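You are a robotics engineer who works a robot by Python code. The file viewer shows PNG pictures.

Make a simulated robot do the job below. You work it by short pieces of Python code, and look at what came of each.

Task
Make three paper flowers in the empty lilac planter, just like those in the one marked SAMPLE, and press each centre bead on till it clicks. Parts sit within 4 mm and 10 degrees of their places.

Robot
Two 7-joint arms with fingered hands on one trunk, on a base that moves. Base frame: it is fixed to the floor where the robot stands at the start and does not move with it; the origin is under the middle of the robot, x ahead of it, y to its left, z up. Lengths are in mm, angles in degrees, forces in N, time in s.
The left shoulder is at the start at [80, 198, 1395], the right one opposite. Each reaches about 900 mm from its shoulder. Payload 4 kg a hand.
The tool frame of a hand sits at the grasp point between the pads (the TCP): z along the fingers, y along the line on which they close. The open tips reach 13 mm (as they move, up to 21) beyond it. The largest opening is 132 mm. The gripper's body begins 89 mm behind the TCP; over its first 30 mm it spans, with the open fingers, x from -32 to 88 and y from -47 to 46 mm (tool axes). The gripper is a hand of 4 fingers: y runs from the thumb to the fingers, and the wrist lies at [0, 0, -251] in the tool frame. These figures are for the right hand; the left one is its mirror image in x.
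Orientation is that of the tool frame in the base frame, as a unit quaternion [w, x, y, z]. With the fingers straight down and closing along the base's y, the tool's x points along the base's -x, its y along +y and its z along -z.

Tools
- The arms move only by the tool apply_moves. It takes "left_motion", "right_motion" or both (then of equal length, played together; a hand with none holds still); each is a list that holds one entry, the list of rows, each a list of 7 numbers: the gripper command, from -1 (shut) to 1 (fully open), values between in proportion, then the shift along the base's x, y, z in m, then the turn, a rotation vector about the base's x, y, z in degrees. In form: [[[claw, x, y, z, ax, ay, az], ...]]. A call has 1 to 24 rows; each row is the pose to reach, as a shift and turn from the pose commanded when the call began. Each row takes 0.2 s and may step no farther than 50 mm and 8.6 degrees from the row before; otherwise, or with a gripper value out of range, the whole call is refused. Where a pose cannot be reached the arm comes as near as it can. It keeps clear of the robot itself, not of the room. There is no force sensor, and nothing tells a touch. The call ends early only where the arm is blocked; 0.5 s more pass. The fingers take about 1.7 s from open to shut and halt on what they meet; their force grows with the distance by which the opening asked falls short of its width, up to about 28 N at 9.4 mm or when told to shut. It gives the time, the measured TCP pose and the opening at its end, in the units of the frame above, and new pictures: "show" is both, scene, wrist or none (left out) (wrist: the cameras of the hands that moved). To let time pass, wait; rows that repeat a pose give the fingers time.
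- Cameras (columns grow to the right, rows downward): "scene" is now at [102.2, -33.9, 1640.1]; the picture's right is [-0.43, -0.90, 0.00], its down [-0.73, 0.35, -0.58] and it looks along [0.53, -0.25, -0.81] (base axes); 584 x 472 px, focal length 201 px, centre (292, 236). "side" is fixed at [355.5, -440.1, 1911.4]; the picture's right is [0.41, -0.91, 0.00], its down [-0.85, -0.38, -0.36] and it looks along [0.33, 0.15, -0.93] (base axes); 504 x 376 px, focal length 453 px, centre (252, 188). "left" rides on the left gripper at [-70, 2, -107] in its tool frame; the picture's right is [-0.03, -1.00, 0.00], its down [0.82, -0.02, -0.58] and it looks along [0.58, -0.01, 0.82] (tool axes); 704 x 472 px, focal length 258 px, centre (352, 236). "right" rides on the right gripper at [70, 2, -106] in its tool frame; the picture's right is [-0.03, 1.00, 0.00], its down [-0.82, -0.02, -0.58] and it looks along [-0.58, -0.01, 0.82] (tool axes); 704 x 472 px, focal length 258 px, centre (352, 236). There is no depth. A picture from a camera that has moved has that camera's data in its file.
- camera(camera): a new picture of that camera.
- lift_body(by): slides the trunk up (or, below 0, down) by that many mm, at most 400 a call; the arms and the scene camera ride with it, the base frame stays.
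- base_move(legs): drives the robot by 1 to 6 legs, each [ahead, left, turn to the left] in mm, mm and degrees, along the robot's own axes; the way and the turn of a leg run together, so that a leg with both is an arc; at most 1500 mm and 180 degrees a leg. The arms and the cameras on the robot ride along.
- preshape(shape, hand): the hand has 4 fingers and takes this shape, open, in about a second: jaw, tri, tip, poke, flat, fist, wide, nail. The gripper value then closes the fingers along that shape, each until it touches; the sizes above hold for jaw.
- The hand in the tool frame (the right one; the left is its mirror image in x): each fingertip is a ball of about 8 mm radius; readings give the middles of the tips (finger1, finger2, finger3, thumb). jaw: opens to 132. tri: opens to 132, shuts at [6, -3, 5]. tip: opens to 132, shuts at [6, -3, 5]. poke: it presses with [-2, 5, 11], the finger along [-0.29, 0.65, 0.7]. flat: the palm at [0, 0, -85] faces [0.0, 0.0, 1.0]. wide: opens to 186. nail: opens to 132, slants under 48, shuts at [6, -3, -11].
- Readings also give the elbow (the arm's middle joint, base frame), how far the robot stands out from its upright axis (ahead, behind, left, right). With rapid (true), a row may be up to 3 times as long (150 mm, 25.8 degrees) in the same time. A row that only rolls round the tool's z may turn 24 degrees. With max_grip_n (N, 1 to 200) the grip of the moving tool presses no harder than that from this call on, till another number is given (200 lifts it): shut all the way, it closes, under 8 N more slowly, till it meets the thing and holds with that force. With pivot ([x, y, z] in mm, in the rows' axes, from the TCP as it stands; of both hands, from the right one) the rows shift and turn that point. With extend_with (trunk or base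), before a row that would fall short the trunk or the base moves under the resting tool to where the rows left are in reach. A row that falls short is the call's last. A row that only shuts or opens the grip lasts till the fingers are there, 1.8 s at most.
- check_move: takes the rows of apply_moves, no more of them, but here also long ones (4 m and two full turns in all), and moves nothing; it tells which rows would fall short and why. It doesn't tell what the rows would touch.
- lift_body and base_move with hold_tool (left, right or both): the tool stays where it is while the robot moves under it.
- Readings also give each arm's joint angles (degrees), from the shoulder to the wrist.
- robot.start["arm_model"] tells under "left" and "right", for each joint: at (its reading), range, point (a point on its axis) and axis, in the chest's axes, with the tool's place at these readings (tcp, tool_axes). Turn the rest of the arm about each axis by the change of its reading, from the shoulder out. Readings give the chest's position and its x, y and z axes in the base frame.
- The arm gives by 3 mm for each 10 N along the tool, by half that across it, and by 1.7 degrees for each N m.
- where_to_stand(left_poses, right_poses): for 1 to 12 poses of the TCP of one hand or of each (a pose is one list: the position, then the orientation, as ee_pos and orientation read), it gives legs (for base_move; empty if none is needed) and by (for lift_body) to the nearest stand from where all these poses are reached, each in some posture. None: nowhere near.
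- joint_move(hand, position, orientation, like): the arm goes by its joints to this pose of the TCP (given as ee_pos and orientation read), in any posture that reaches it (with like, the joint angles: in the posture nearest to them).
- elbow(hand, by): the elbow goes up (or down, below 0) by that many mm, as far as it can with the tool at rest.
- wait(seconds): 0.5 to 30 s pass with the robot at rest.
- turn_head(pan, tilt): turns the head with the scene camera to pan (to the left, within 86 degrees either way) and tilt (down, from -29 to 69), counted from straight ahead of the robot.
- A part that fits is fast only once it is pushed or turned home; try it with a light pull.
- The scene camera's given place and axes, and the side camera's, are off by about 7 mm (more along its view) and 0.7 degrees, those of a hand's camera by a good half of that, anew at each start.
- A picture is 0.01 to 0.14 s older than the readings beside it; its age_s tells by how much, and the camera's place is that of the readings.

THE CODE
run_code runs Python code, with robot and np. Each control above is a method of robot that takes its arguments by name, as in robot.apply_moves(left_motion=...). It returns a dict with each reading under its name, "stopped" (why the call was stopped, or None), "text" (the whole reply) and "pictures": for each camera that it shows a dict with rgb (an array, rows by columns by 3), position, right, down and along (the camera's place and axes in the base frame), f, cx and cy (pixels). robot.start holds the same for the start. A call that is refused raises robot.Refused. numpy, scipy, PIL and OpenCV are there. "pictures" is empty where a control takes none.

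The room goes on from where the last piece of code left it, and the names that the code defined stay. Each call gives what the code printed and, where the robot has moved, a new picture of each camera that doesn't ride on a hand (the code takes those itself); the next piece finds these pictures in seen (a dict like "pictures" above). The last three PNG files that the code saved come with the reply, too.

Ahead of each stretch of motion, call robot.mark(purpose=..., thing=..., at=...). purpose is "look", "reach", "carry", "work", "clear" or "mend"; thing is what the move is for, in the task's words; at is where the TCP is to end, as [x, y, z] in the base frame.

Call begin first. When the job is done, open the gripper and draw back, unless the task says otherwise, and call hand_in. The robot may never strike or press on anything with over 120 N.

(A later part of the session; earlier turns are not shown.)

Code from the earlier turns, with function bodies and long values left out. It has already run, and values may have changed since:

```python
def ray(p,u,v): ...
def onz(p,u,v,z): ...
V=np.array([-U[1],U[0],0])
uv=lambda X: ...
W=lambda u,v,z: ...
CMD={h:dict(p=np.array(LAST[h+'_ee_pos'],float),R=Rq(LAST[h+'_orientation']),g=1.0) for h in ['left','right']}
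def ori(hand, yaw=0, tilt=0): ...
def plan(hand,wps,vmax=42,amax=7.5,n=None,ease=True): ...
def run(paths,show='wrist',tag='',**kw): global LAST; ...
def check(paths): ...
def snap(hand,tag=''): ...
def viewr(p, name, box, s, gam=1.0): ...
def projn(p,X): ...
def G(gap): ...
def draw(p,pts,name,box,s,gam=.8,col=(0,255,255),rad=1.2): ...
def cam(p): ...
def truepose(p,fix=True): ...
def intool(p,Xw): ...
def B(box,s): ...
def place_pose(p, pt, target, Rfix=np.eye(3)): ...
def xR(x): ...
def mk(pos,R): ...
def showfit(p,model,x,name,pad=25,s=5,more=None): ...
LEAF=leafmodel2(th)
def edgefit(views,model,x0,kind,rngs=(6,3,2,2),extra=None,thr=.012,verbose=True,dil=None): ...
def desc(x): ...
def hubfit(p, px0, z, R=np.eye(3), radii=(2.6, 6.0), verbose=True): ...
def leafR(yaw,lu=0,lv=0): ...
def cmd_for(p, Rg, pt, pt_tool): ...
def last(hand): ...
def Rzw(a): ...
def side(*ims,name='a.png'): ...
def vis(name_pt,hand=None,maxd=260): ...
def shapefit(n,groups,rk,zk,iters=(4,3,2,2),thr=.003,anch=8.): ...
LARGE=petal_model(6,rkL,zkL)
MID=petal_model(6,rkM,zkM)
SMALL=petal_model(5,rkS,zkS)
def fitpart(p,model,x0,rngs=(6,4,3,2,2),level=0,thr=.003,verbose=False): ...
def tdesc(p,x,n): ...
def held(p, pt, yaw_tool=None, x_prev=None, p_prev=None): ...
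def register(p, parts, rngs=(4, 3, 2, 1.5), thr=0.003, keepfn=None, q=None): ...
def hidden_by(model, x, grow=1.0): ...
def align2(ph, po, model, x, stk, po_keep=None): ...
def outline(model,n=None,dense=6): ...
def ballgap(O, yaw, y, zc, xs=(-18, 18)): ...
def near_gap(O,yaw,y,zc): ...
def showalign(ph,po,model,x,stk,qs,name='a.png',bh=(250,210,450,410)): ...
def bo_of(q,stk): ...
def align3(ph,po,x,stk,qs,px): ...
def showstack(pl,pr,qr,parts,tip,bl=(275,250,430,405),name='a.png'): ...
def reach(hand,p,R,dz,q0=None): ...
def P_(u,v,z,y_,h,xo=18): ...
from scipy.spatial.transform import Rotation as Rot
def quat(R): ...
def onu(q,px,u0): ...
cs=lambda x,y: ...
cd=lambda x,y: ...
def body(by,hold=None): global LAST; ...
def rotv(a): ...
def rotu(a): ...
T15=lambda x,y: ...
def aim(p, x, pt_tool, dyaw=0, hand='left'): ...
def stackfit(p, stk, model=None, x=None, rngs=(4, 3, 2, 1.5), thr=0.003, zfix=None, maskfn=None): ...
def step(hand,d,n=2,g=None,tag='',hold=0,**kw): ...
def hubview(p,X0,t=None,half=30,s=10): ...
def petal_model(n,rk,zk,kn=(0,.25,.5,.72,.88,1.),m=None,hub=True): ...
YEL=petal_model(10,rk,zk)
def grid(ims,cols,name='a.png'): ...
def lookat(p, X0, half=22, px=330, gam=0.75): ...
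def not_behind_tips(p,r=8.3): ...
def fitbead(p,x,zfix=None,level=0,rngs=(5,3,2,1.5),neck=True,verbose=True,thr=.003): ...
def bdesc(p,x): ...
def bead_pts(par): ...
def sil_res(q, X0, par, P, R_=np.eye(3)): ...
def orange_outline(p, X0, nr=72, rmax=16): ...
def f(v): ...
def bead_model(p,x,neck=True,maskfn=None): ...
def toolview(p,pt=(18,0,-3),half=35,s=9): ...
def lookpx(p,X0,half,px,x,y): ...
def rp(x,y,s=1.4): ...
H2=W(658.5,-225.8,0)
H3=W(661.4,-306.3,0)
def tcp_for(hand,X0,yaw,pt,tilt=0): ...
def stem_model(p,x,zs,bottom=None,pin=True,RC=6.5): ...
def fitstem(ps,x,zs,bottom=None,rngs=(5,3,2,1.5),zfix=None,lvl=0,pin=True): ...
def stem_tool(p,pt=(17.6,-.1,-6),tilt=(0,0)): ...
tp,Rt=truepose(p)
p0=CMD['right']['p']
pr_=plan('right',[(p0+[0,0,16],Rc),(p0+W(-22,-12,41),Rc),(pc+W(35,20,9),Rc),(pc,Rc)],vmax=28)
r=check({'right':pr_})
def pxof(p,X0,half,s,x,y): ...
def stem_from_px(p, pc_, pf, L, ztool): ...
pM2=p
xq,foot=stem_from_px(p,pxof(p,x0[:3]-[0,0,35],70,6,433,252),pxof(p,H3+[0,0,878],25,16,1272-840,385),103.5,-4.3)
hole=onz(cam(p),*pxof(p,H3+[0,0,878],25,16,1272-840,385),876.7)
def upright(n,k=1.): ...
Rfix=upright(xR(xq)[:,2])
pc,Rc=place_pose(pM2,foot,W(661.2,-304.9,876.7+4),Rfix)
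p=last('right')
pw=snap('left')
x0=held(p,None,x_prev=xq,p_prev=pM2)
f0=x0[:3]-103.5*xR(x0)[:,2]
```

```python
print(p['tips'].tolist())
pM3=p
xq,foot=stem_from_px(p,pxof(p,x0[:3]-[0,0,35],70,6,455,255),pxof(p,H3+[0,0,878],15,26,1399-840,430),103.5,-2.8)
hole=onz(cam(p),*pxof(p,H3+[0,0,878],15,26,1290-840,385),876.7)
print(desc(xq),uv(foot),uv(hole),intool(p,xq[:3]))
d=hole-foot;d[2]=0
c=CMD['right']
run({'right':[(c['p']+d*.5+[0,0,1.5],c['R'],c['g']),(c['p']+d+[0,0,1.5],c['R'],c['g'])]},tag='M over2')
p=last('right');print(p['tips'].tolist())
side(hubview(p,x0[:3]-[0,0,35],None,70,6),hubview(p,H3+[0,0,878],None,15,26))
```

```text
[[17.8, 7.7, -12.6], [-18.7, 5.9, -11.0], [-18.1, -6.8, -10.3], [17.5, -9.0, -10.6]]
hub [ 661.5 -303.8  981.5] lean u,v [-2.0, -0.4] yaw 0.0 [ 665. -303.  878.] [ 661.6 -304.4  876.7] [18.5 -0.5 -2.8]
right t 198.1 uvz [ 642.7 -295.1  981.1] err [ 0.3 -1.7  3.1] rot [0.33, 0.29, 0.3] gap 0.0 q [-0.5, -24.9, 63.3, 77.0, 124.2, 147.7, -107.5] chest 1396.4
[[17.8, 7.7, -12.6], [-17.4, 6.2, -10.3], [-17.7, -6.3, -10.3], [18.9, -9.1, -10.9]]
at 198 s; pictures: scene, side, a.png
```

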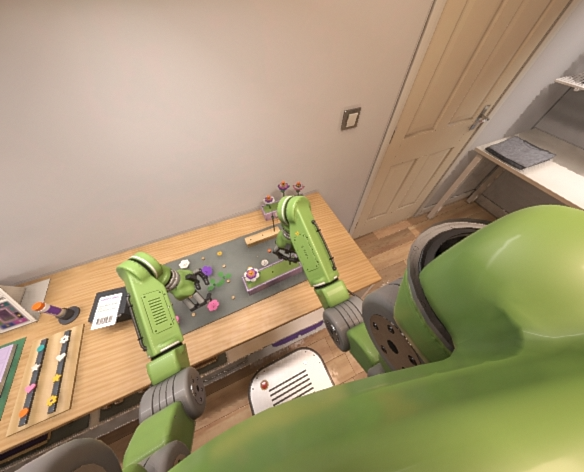

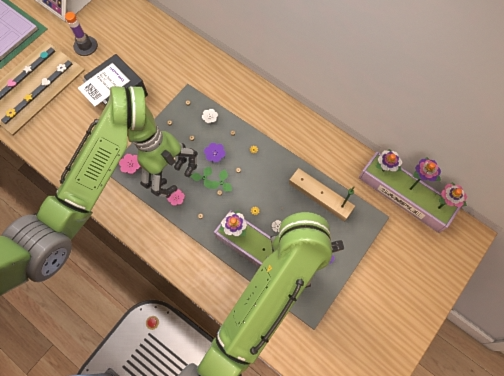

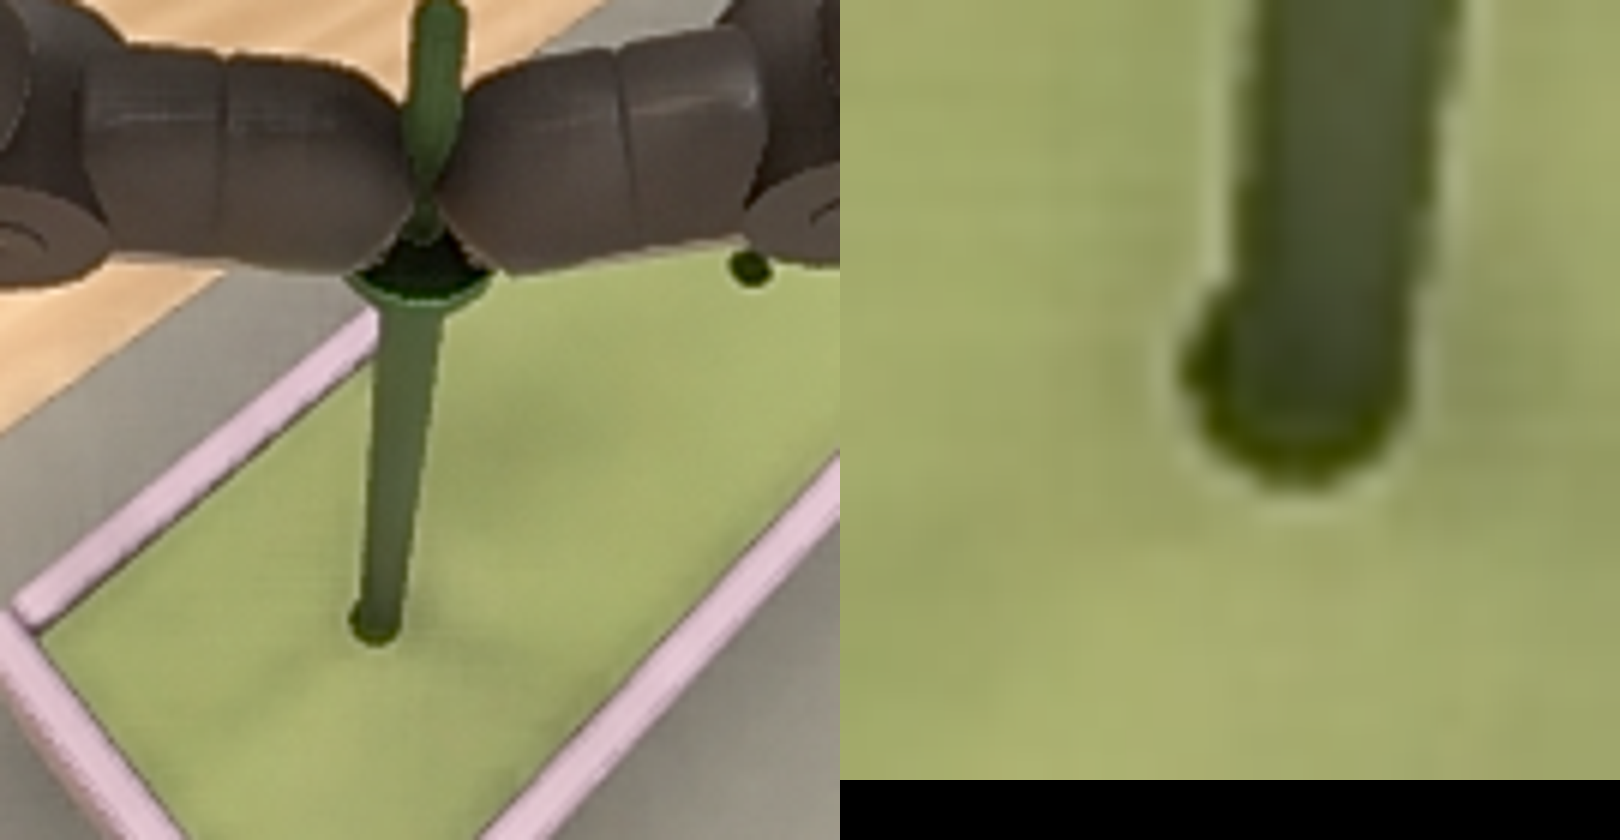

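```python
c=CMD['right'];d=c['R']@np.array([.2,.7,0]);d[2]=0;ax=-xR(xq)[:,2]
run({'right':[(c['p']+d+ax*1.5,c['R'],c['g']),(c['p']+d+ax*4,c['R'],c['g']),(c['p']+d+ax*9,c['R'],c['g'])]},tag='M enter')
p=last('right');print(p['tips'].tolist())
side(hubview(p,x0[:3]-[0,0,38],None,70,6),hubview(p,H3+[0,0,878],None,15,26))
```

```text
right t 199.2 uvz [ 644.4 -295.8  973.2] err [ 2.  -1.9  4.2] rot [-0.08, -0.01, 0.28] gap 0.0 q [-0.6, -24.3, 60.9, 78.0, 125.8, 145.5, -105.8] chest 1396.4
[[17.8, 7.0, -12.8], [-17.4, 6.2, -10.3], [-17.7, -6.3, -10.3], [18.9, -9.1, -10.9]]
at 199 s; pictures: scene, side, a.png
```

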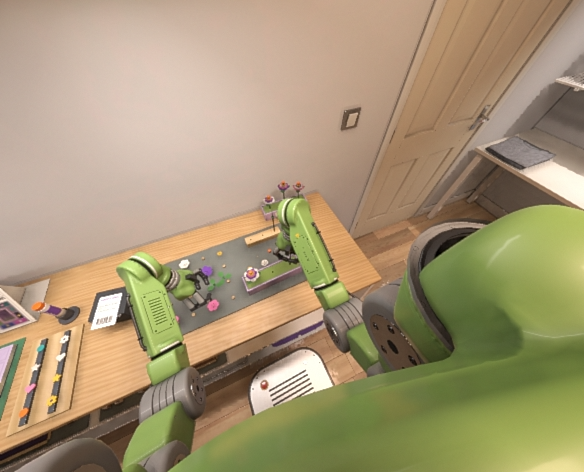

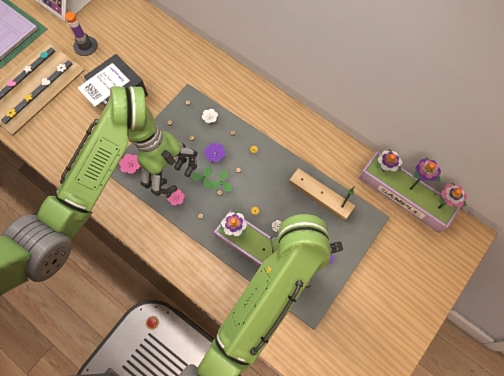

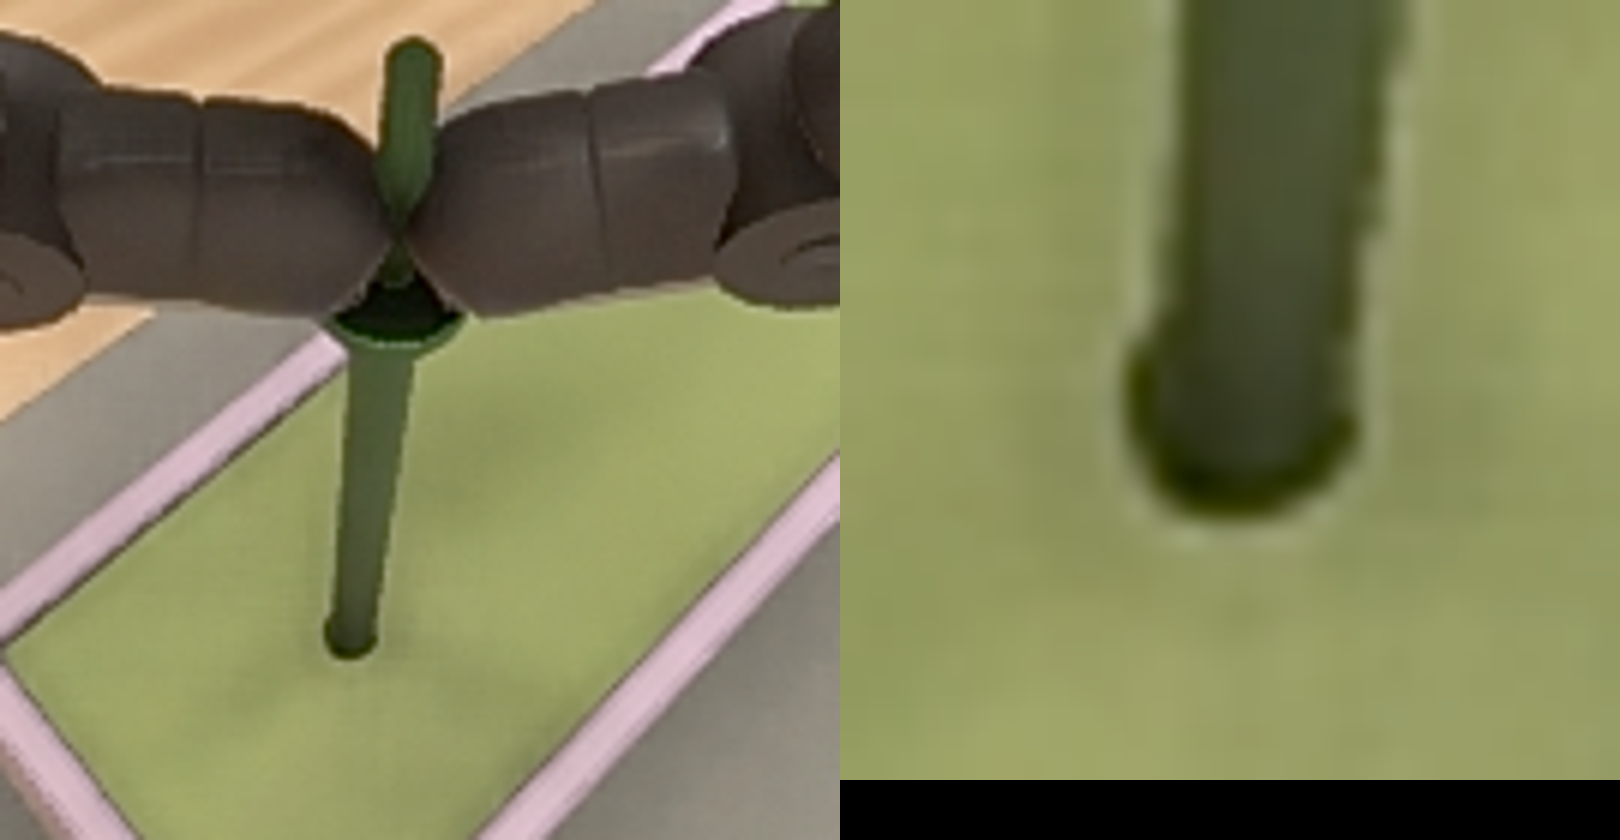

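```python
tp,Rt=truepose(p);o,dr=ray(cam(p),*pxof(p,x0[:3]-[0,0,38],70,6,398,270));col=o+dr*((-2.3-(o-tp)@Rt[:,2])/(dr@Rt[:,2]))
hole=onz(cam(p),*pxof(p,H3+[0,0,878],15,26,1240-840,405),876.7);print(uv(col),uv(hole),intool(p,col))
d=hole+[0,0,73.5]-col;print(uv(d))
c=CMD['right']
robot.mark(purpose='work',thing='medium stem: push home in the planter',at=[float(a) for a in c['p']+d])
dl=d*[1,1,0]
run({'right':[(c['p']+dl*f_+[0,0,z_],c['R'],c['g']) for f_,z_ in [(.35,-5),(.75,-13),(1,d[2]+4),(1,d[2]),(1,d[2]-2.5)]]},tag='M home')
p=last('right');pw=snap('left');print(p['tips'].tolist())
side(hubview(p,H3+[0,0,920],None,70,6),lookat(pw,H3+[0,0,945],50,600))
```

```text
[ 658.3 -307.7  975.2] [ 661.1 -306.   876.7] [18.5 -0.7 -2.3]
[  2.8   1.7 -25. ]
right t 200.4 uvz [ 648.2 -294.3  948.7] err [ 3.1 -2.   7.2] rot [-0.13, -0.12, 0.27] gap 0.2 q [-0.9, -21.8, 54.6, 79.0, 130.2, 139.4, -101.1] chest 1396.8
[[17.8, 7.0, -12.8], [-17.4, 6.2, -10.3], [-17.7, -6.3, -10.3], [17.6, -8.4, -12.2]]
at 200 s; pictures: scene, side, a.png
```

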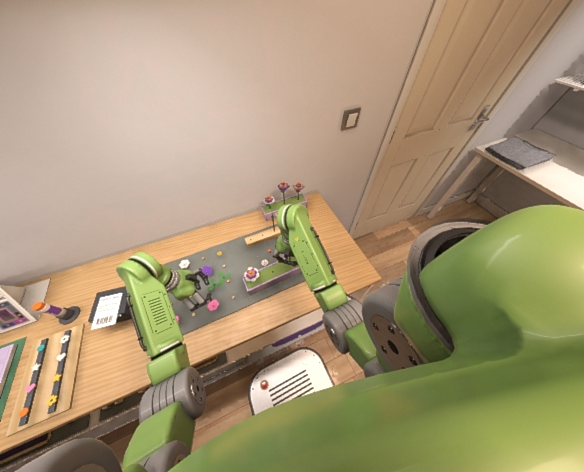

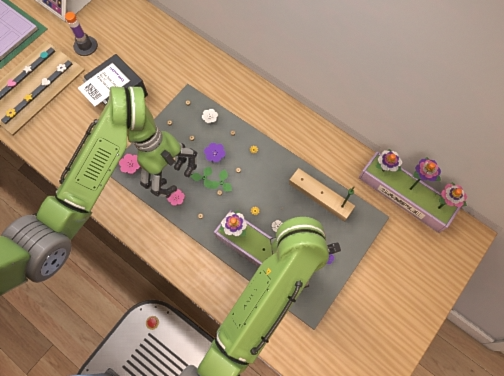

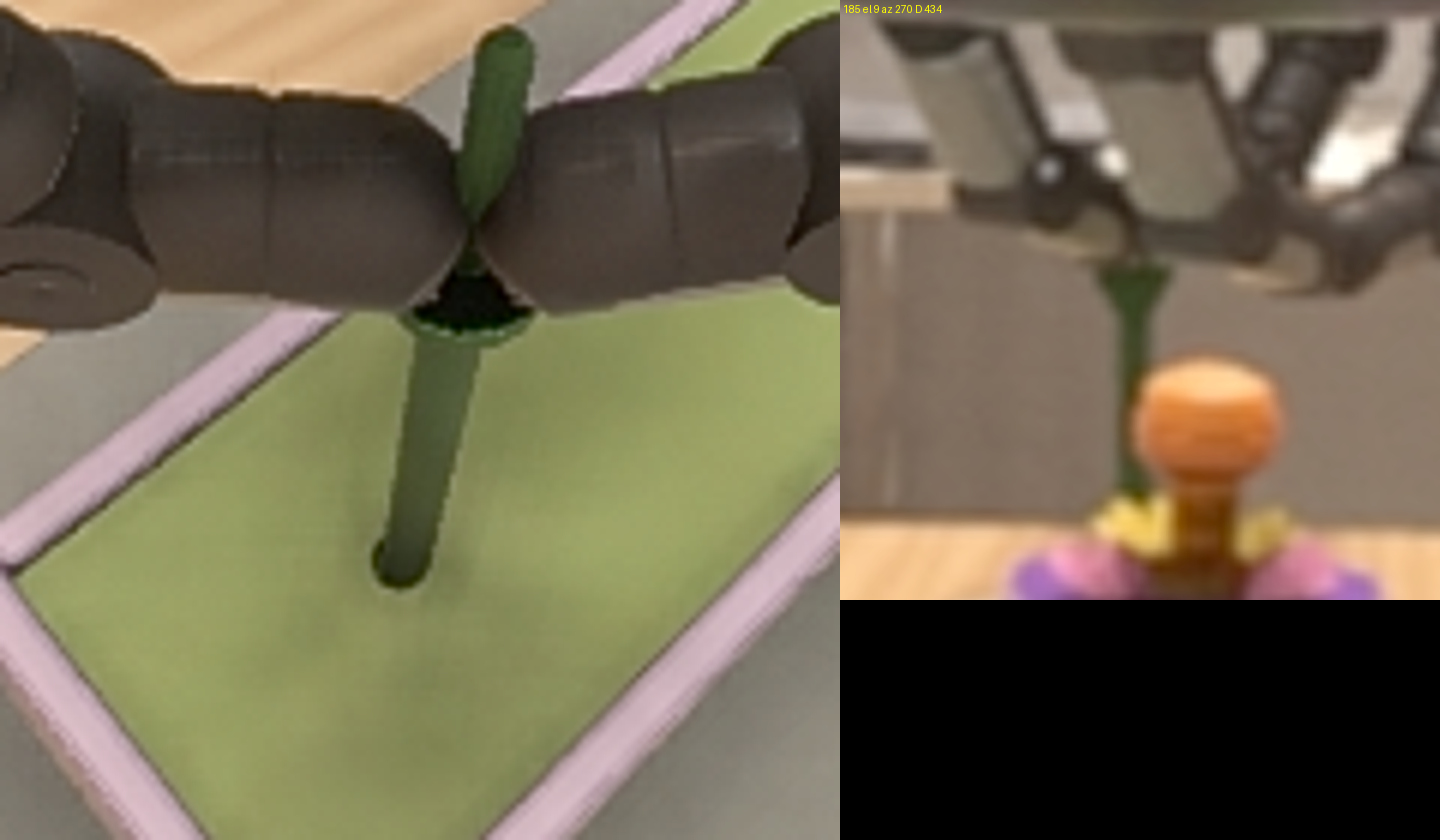

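```python
c=CMD['right'];p0=c['p']+[0,0,3.5];R_=c['R']
robot.mark(purpose='clear',thing='medium stem',at=[float(a) for a in p0+[0,0,38]])
run({'right':[(p0,R_,-1),(p0,R_,-1)]},show=None)
run({'right':[(p0,R_,G(24)),(p0+[0,0,10],R_,G(24)),(p0+[0,0,26],R_,G(24)),(p0+[0,0,38],R_,G(24))]},tag='M released',max_grip_n=200)
p=last('right');pw=snap('left')
x0=mk(H3+[0,0,950.2],leafR(0));xM4,m=fitstem(p,x0,np.arange(-68,-26,3.),zfix=950.2,lvl=.1,rngs=(7,4,3,2,1.5))
side(showfit(p,m,xM4,None,pad=25,s=7),lookat(pw,H3+[0,0,945],50,600))
```

```text
right t 201.0 uvz [ 647.8 -294.4  949.1] err [ 2.7 -2.1  4.1] rot [-0.08, -0.02, 0.38] gap 0.0 q [-1.0, -22.1, 55.0, 79.1, 129.9, 139.8, -101.3] chest 1396.5
right t 203.5 uvz [ 647.8 -292.6  985.8] err [ 2.6 -0.3  2.8] rot [0.23, 0.09, 0.29] gap 24.8 q [-1.1, -24.6, 63.8, 76.7, 123.6, 148.3, -107.4] chest 1396.5
stem hub [ 661.3 -306.4  950.2] lean u,v [3.6, -4.3] yaw 0.0 | tool [20.32, 3.9, 35.26] tilt [5.4, -3.7] med 0.47
at 204 s; pictures: scene, side, a.png
```

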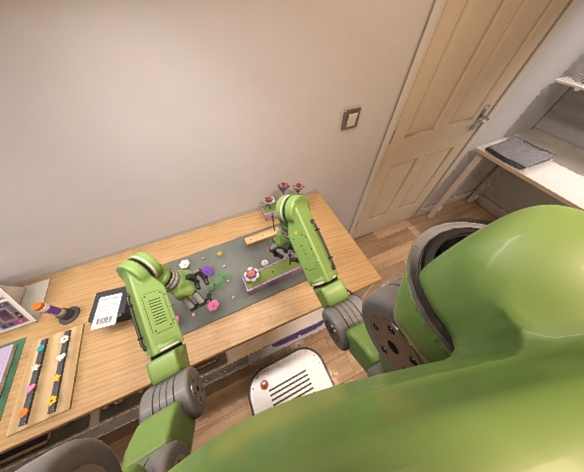

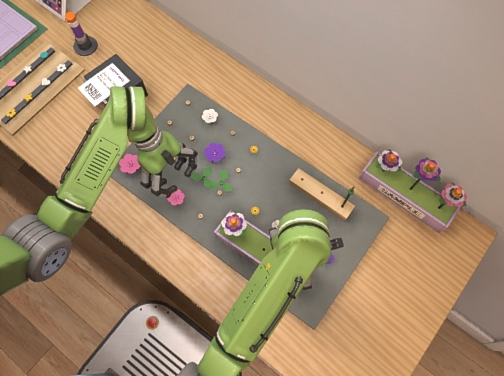

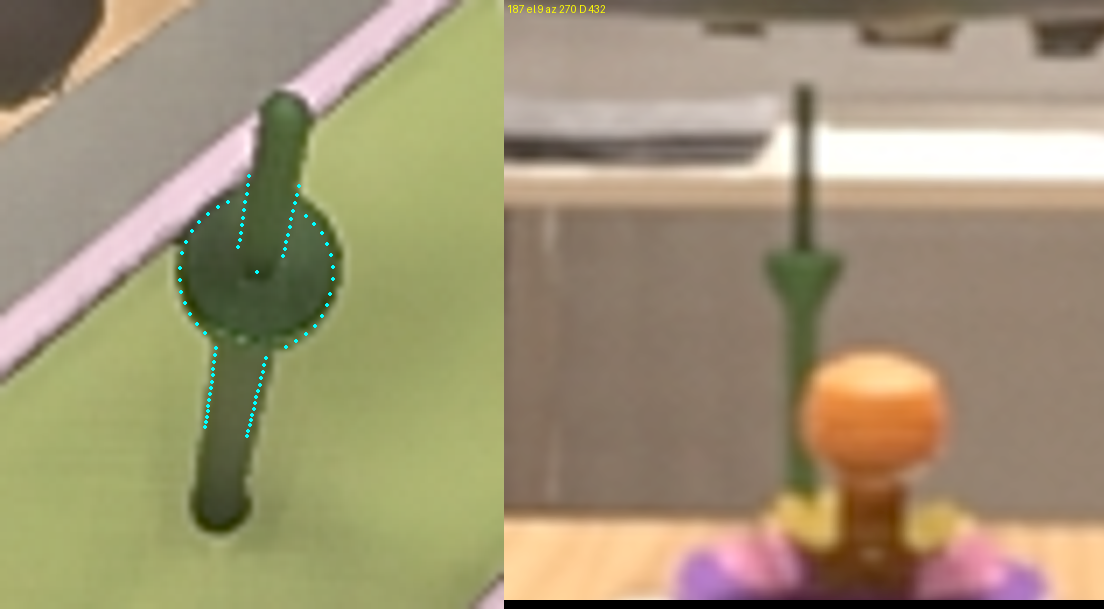

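```python
pL=last('left')
pc,Rc=cmd_for(pL,ori('left',262,0),W(653,-144,964),(-18,0,8))
pl_=plan('left',[(W(657,-55,976),ori('left',265,6),G(20)),(pc+[0,0,3],Rc,G(20)),(pc,Rc,G(20))],vmax=34)
pr_=plan('right',[(W(700,-470,965),ori('right',104,14),G(28))],n=len(pl_))
r=check({'left':pl_,'right':pr_})
if 'every row is in reach' in r['text']:
    robot.mark(purpose='mend',thing='first flower: set upright and push home',at=[float(a) for a in pc])
    run({'left':pl_,'right':pr_},tag='f1 hover')
    p=last('left');po=last('right')
    xb,m=fitbead(p,mk(W(653,-144,963),leafR(0)),level=2,neck=False,rngs=(9,5,3,2,1.5));print(bdesc(p,xb))
    side(showfit(p,m,xb,None,pad=60,s=5),lookat(po,W(658,-200,930),70,760))
```

```text
7 rows: every row is in reach
left fingertips at the last pose, as now bent (base frame): [[583.0, -279.0, 983.0], [570.0, -313.0, 982.0], [613.0, -330.0, 982.0], [627.0, -296.0, 982.0]]
right fingertips at the last pose, as now bent (base frame): [[558.0, -637.0, 974.0], [558.0, -602.0, 982.0], [598.0, -601.0, 983.0], [598.0, -636.0, 974.0]]
left t 205.4 uvz [ 650.2 -163.6  972.2] err [-1.9  0.8  1.8] rot [0.04, -0.03, -0.19] gap 19.8 q [-33.3, 2.7, 41.8, 69.3, 116.6, 151.6, -38.5] chest 1396.7
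right t 205.4 uvz [ 702.  -471.3  968.5] err [ 2.  -1.3  3.5] rot [0.13, 0.18, 0.16] gap 26.9 q [26.2, 7.7, 48.7, 49.0, 128.5, 151.8, -99.2] chest 1396.7
fit n [58] med 0.51 hub [ 654.2 -133.9  993.1] lean u,v [-1.4, 5.9] yaw -0.0
top in tool [-30.45, 0.78, -21.97] tilt x,y [-6.0, 2.4] neck end [ 654.6 -135.6  976.2]
at 205 s; pictures: scene, side, a.png
```

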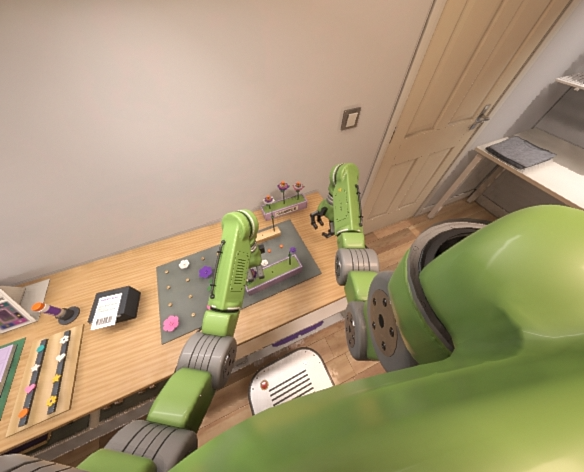

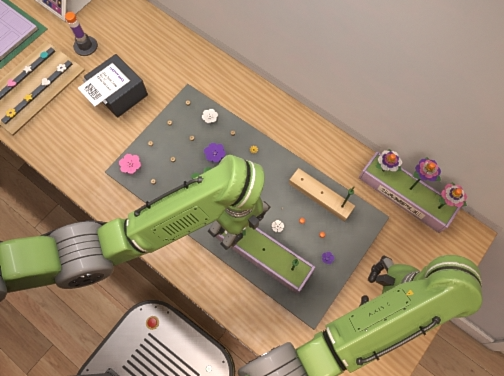

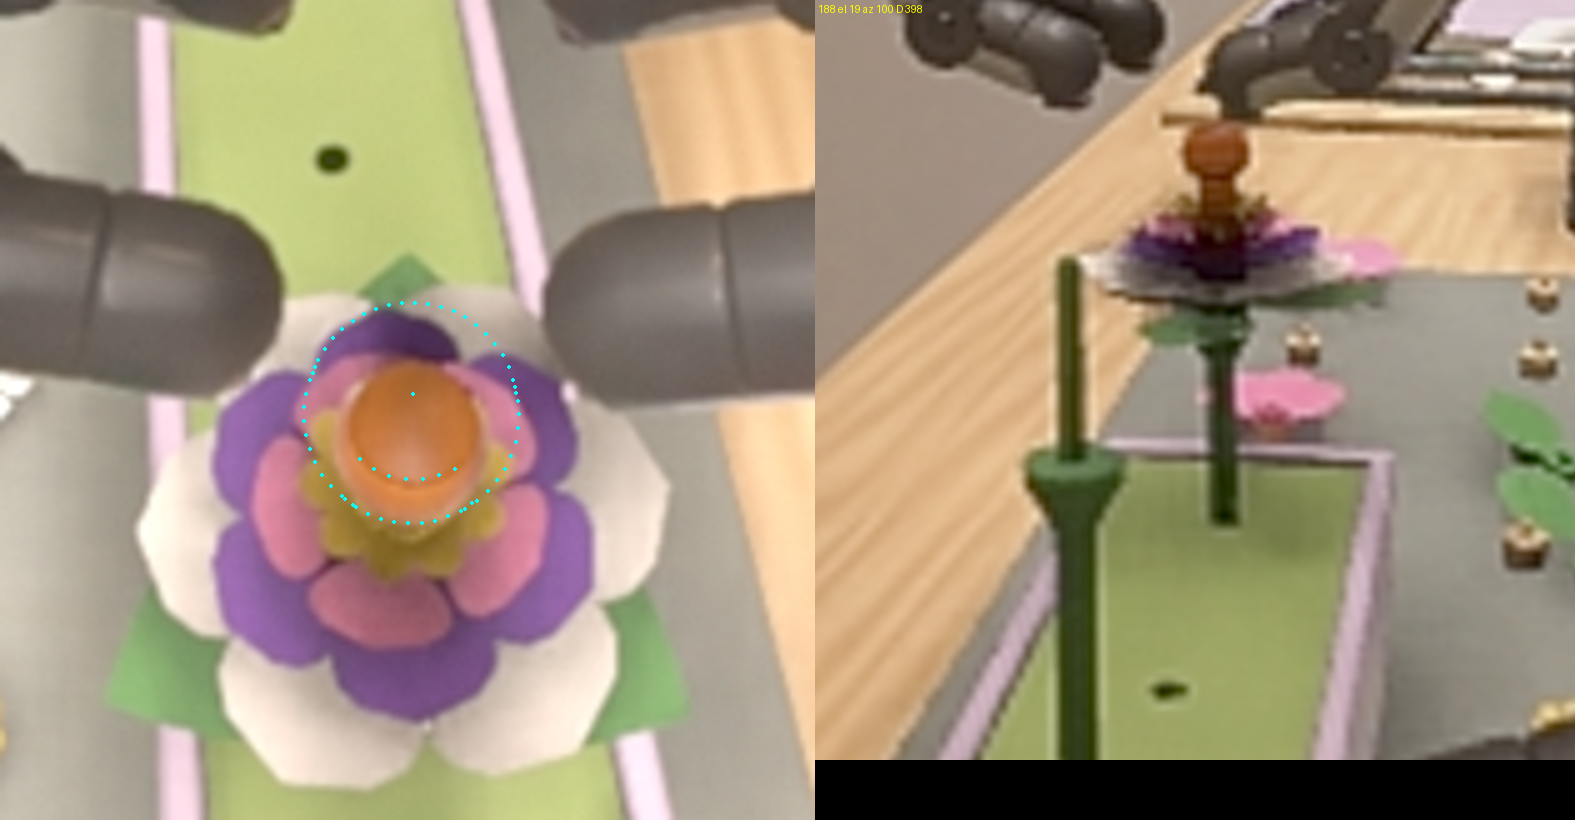

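```python
pF=p
px=projn(cam(p),m[0]@xR(xb).T+xb[:3]);px2=np.vstack([px,projn(cam(p),xb[None,:3])]);lo=np.array([704,472])-px2.max(0)-60
top=onz(cam(p),*B((int(lo[0]),int(lo[1])),5)(413,422),961.5);print(uv(top))
xb,m=fitbead(p,mk(top,leafR(0)),level=3,neck=False,rngs=(3,2,1.5));print(bdesc(p,xb))
def fit_layers(p,layers,above=(),rngs=(6,4,3,2,1.5),level=.5):
    # layers top to bottom: (model,x0); only outline points that are not hidden by what lies above
    out=[];above=list(above);q=cam(p)
    for mod,x0 in layers:
        x=np.array(x0)
        for rng in rngs:
            M=mod[0]@xR(x).T+x[:3];k=(np.hypot(*mod[0][:,:2].T)>6.5)&not_behind_tips(p,10)(M)
            for ma,xa in above: k&=hidden_by(ma,xa,1.0)(M,q)
            R0_=xR(x0);x=edgefit([p],(mod[0][k],mod[1][k]),x,'rgb',rngs=(rng,),thr=.003,extra=lambda v:np.r_[level*(xR(v)[:,2]-R0_[:,2])[:2]*57.3,.3*(v[2]-x0[2])*np.ones(8)],verbose=False,dil={'left':0,'right':0})
        print('  ',int(k.sum()),desc(x));out.append((mod,x));above.append((mod,x))
    return out
c0=top*[1,1,0]
L1=fit_layers(p,[(YEL,mk(c0+W(.7,-.5,942.5),leafR(2,-2.5,2))),(SMALL,mk(c0+W(.9,-.6,938.5),leafR(3.5,-2.5,2))),(MID,mk(c0+W(1,-.7,934),leafR(92,-2.5,2))),(LARGE,mk(c0+W(1.2,-.9,930),leafR(1.8,-2.5,2))),(LEAF,mk(c0+W(1.4,-1,926),leafR(266,-2.5,2)))],above=[((m[0],None),xb)])
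def layerdraw(p,L,half=85,s=5):
    M=np.vstack([mod[0]@xR(x_).T+x_[:3] for mod,x_ in L]);c=np.array([704,472])-projn(cam(p),L[-1][1][:3]);return draw(p,projn(cam(p),M),None,(int(c[0])-half,int(c[1])-half,int(c[0])+half,int(c[1])+half),s,.7)
side(layerdraw(p,L1+[],75,7))
```

```text
[ 653.3 -143.8  961.5]
fit n [64] med 0.45 hub [ 653.3 -144.6  957.2] lean u,v [-0.0, 0.0] yaw 0.0
top in tool [-19.46, 0.04, 13.84] tilt x,y [-0.4, 0.2] neck end [ 653.3 -144.6  940.2]
   73 hub [ 654.1 -145.2  941.5] lean u,v [-2.3, 1.9] yaw 0.5
   102 hub [ 654.5 -144.1  938.7] lean u,v [-1.9, 2.0] yaw 1.0
   112 hub [ 654.7 -145.1  932.1] lean u,v [-1.9, 1.0] yaw 89.2
   96 hub [ 654.1 -144.8  929.4] lean u,v [-2.0, 1.4] yaw -0.9
   40 hub [ 654.6 -144.1  925.9] lean u,v [-2.4, 1.8] yaw -97.1
at 205 s; pictures: a.png
```

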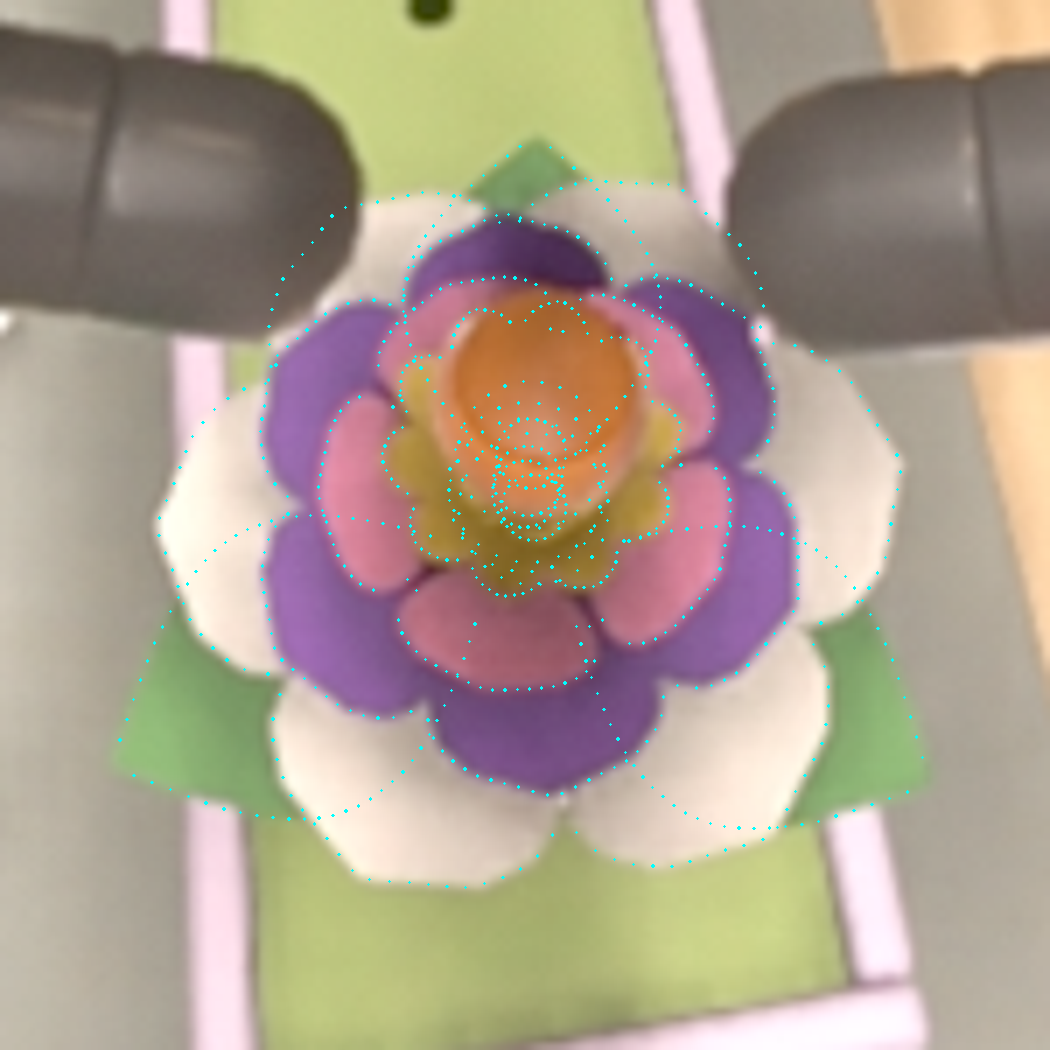

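```python
h2=hubfit(pF,projn(cam(pF),H2+[0,0,876.7]),876.7,radii=(3.3,))
top=onz(cam(pF),*projn(cam(pF),xb[:3]),959.3);h1=h2+W(-2.3,80.3,0);print(uv(top),uv(h1))
dUp=(h1-top)*[1,1,0]
pc,Rc=cmd_for(pF,truepose(pF)[1],top,(-18,0,-6.0))
run({'left':plan('left',[(pc+[0,0,7],Rc,G(20)),(pc,Rc,G(16))],n=3,ease=False)+[(pc,Rc,G(16))]},tag='f1 down')
p=last('left');xb,m=fitbead(p,mk(top,leafR(0)),level=3,neck=False,rngs=(4,3,2,1.5));print(bdesc(p,xb),p['tips'].tolist())
side(showfit(p,m,xb,None,pad=30,s=7),toolview(p,(-18,0,-3)))
```

```text
hubfit [ 659.3 -225.9  876.7] edge offs px [-0.3] med 0.1 n 36
[ 653.4 -143.9  959.3] [ 657.  -145.6  876.7]
left t 207.3 uvz [ 651.4 -159.5  952.9] err [-0.9  2.6  0.2] rot [0.04, -0.03, -0.29] gap 15.1 q [-32.8, 3.6, 37.1, 71.2, 120.6, 146.8, -35.0] chest 1396.6
fit n [66] med 0.27 hub [ 653.8 -142.7  960.5] lean u,v [0.0, -0.0] yaw 0.0
top in tool [-17.1, 0.59, -8.15] tilt x,y [-0.4, 0.2] neck end [ 653.8 -142.7  943.5] [[-17.8, 16.1, -10.4], [18.2, 16.0, -11.0], [18.0, -16.1, -11.1], [-18.6, -16.2, -10.2]]
at 207 s; pictures: scene, side, a.png
```

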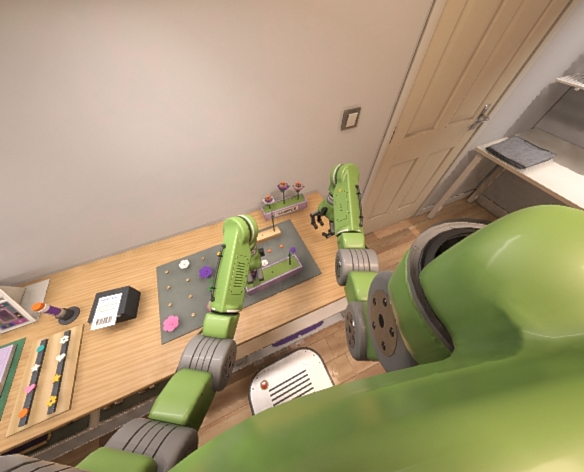

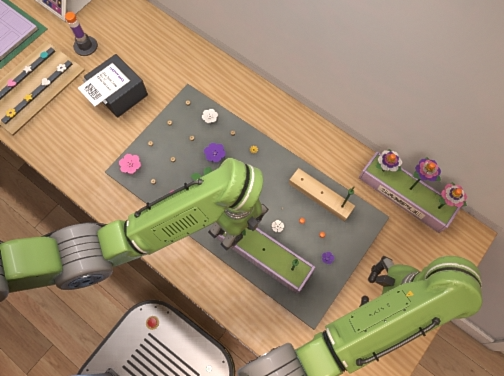

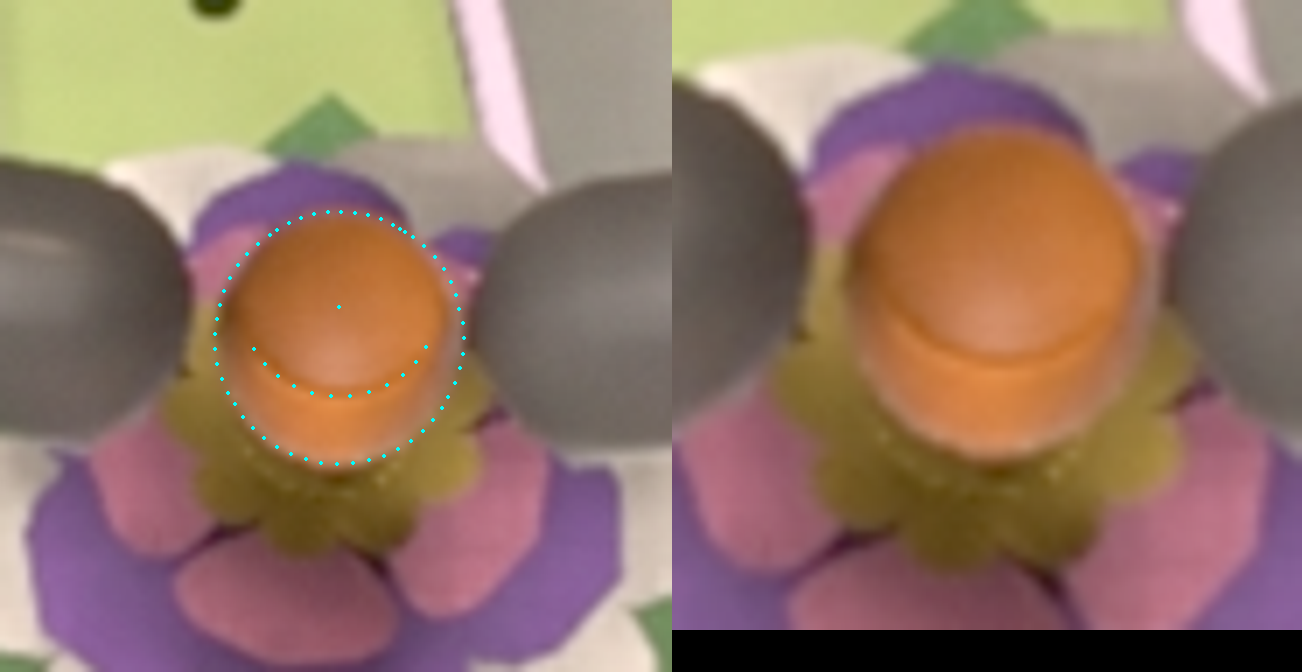

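```python
c=CMD['left'];R_=c['R'];p0=c['p']+R_@np.array([1.0,.3,0])
run({'left':[(p0,R_,c['g']),(p0,R_,-1)]+[(p0,R_,-1)]*3},tag='f1 pinch',max_grip_n=3)
p=last('left');tp,Rt=truepose(p);bt=tp+Rt@np.array([-18,0,-6.5])
h2=hubfit(p,projn(cam(p),H2+[0,0,876.7]),876.7,radii=(3.3,));h1=h2+W(-2.3,80.3,0);d=(h1-bt)*[1,1,0];print(uv(bt),uv(d))
pc,Rc=place_pose(p,bt,bt+d,Rzw(5.5))
pa=p
run({'left':plan('left',[(pc,Rc)],n=3,ease=False)},tag='f1 righted')
p=last('left');po=snap('right');tp,Rt=truepose(p);bt=tp+Rt@np.array([-18,0,-6.5]);print(p['tips'].tolist())
h2=hubfit(p,projn(cam(p),H2+[0,0,876.7]),876.7,radii=(3.3,));h1=h2+W(-2.3,80.3,0);print(uv(bt-h1))
c0=bt*[1,1,0]
L1=fit_layers(p,[(YEL,mk(c0+W(0,0,942),leafR(4))),(SMALL,mk(c0+W(0,0,938.5),leafR(4.5))),(MID,mk(c0+W(0,0,933.5),leafR(93))),(LARGE,mk(c0+W(0,0,929.5),leafR(2.8))),(LEAF,mk(c0+W(0,0,926),leafR(266.5)))],above=[((bead_model(p,mk(bt,leafR(0)),False)[0],None),mk(bt,leafR(0)))])
side(layerdraw(p,L1,80,5),toolview(p,(-18,0,-3),s=6),lookat(po,W(656,-146,920),55,600))
```

```text
left t 208.7 uvz [ 650.1 -161.4  954. ] err [-1.8  1.7  1.3] rot [0.04, -0.03, -0.29] gap 5.2 q [-32.9, 3.6, 37.2, 71.2, 120.4, 147.0, -35.0] chest 1396.6
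hubfit [ 656.9 -226.1  876.7] edge offs px [-0.32] med 0.09 n 36
[ 651.1 -143.6  959.4] [ 3.5 -2.2 -0. ]
left t 209.7 uvz [ 657.  -162.9  953.7] err [-0.1  2.5  1. ] rot [0.03, -0.2, -0.28] gap 4.8 q [-32.8, 5.3, 35.4, 71.2, 120.6, 146.7, -29.4] chest 1396.6
[[-18.1, 11.6, -11.1], [18.0, 6.6, -11.0], [17.9, -6.8, -11.7], [-18.3, -12.2, -11.1]]
hubfit [ 660.6 -225.6  876.7] edge offs px [-0.31] med 0.08 n 36
[ 0.2  0.3 82.9]
   36 hub [ 658.8 -146.6  941.7] lean u,v [0.2, -0.0] yaw 7.8
   49 hub [ 658.9 -145.3  938.6] lean u,v [-0.1, 0.2] yaw 8.0
   76 hub [ 659.  -146.3  933.1] lean u,v [0.2, 0.6] yaw 96.4
   86 hub [ 658.2 -145.9  929.8] lean u,v [-0.2, 0.1] yaw 6.2
   40 hub [ 658.4 -145.1  926.8] lean u,v [-0.1, 0.1] yaw -90.2
at 210 s; pictures: scene, side, a.png
```

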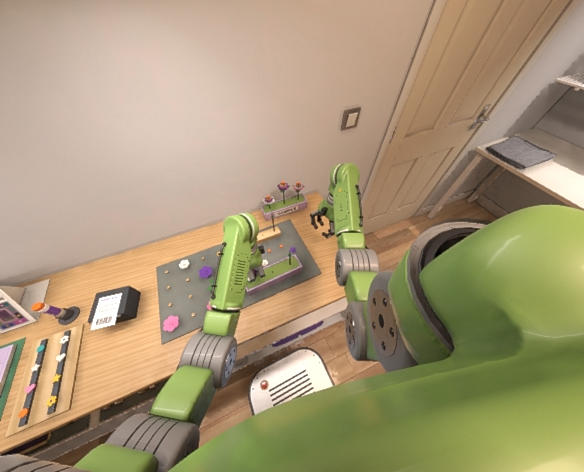

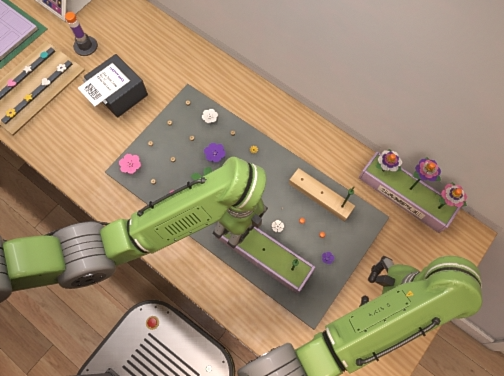

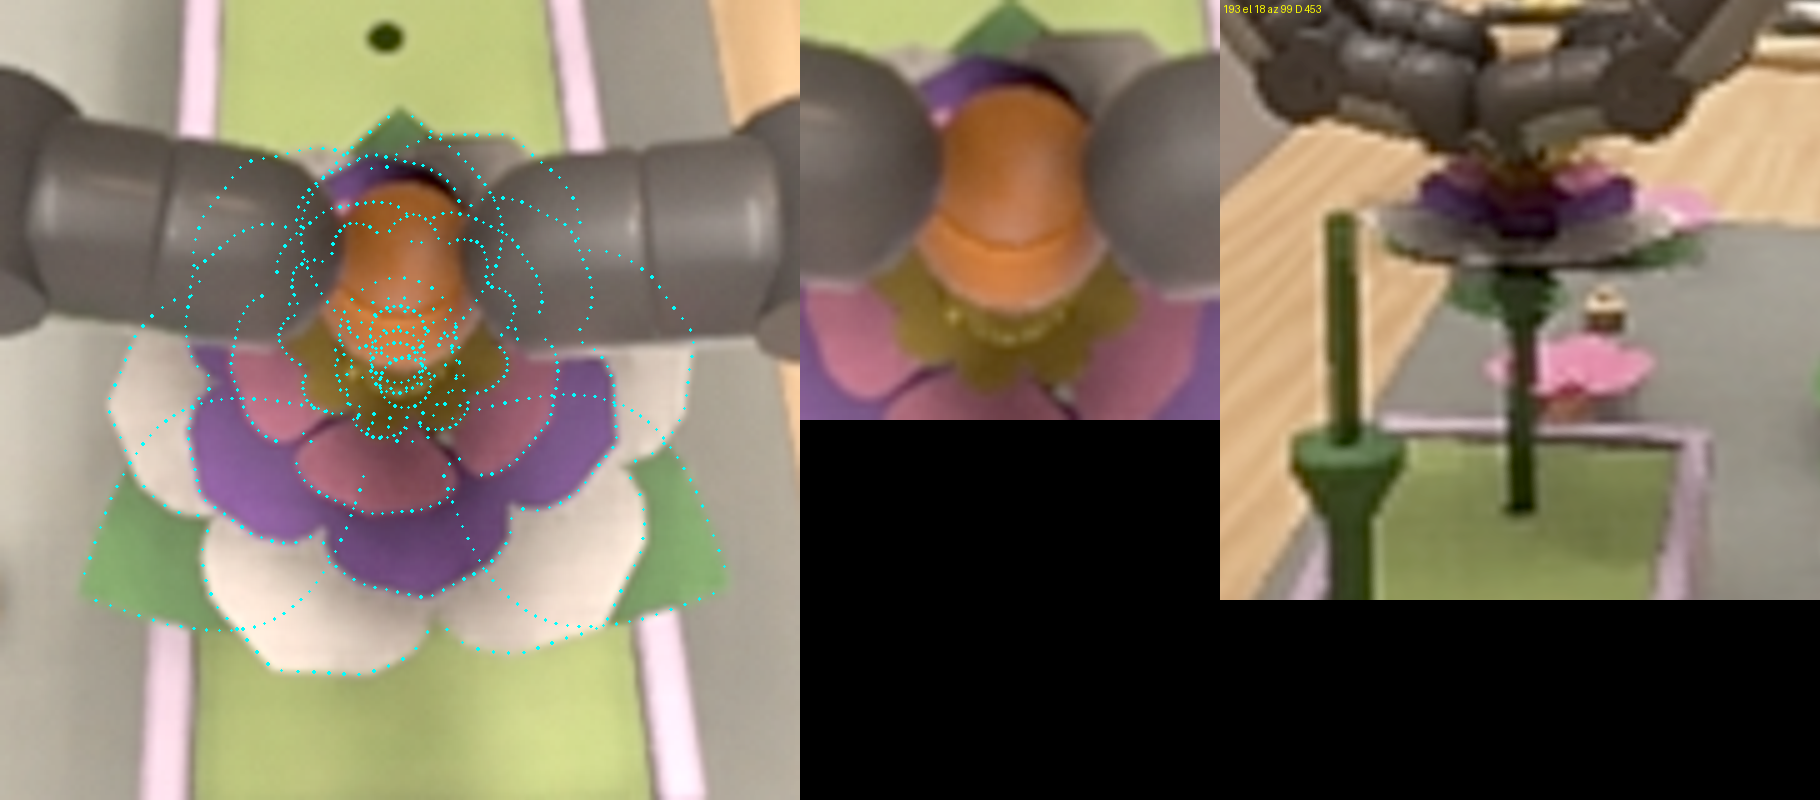

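```python
pc,Rc=place_pose(p,bt,bt,Rzw(-2))
run({'left':[(pc,Rc,-1),(pc,Rc,-1)]},show=None)
robot.mark(purpose='work',thing='first flower: push home by its bead',at=[float(a) for a in pc+[0,0,1.5]])
run({'left':[(pc,Rc,G(18)),(pc+[0,0,6],Rc,G(18)),(pc+[0,0,10],Rc,G(18))]},tag='f1 let go',max_grip_n=200)
p=last('left');po=snap('right')
xb,m=fitbead(p,mk(bt+[0,0,.5],leafR(0)),level=3,neck=False,rngs=(4,3,2,1.5));print(bdesc(p,xb))
h2=hubfit(p,projn(cam(p),H2+[0,0,876.7]),876.7,radii=(3.3,));h1=h2+W(-2.3,80.3,0);top=onz(cam(p),*projn(cam(p),xb[:3]),959.5);print(uv(top-h1),intool(p,top))
side(showfit(p,m,xb,None,pad=30,s=7),lookat(po,W(656,-146,920),55,600))
```

```text
left t 210.1 uvz [ 654.5 -163.2  954.7] err [-2.   2.2  2. ] rot [0.14, 0.03, -0.32] gap 4.8 q [-32.9, 5.0, 35.9, 70.9, 120.6, 146.7, -31.3] chest 1396.6
left t 212.0 uvz [ 656.4 -162.9  964.2] err [-0.1  2.4  1.5] rot [0.14, 0.03, -0.32] gap 17.5 q [-32.8, 4.6, 38.1, 70.2, 118.7, 149.0, -33.3] chest 1396.7
fit n [59] med 0.55 hub [ 657.6 -137.7  977.3] lean u,v [-0.0, 0.0] yaw 0.0
top in tool [-24.59, -0.75, -14.57] tilt x,y [-0.5, 0.2] neck end [ 657.6 -137.7  960.3]
hubfit [ 657.6 -224.7  876.7] edge offs px [-0.27] med 0.08 n 36
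[ 2.2 -0.9 82.8] [-16.8  -1.4   3.2]
at 212 s; pictures: scene, side, a.png
```

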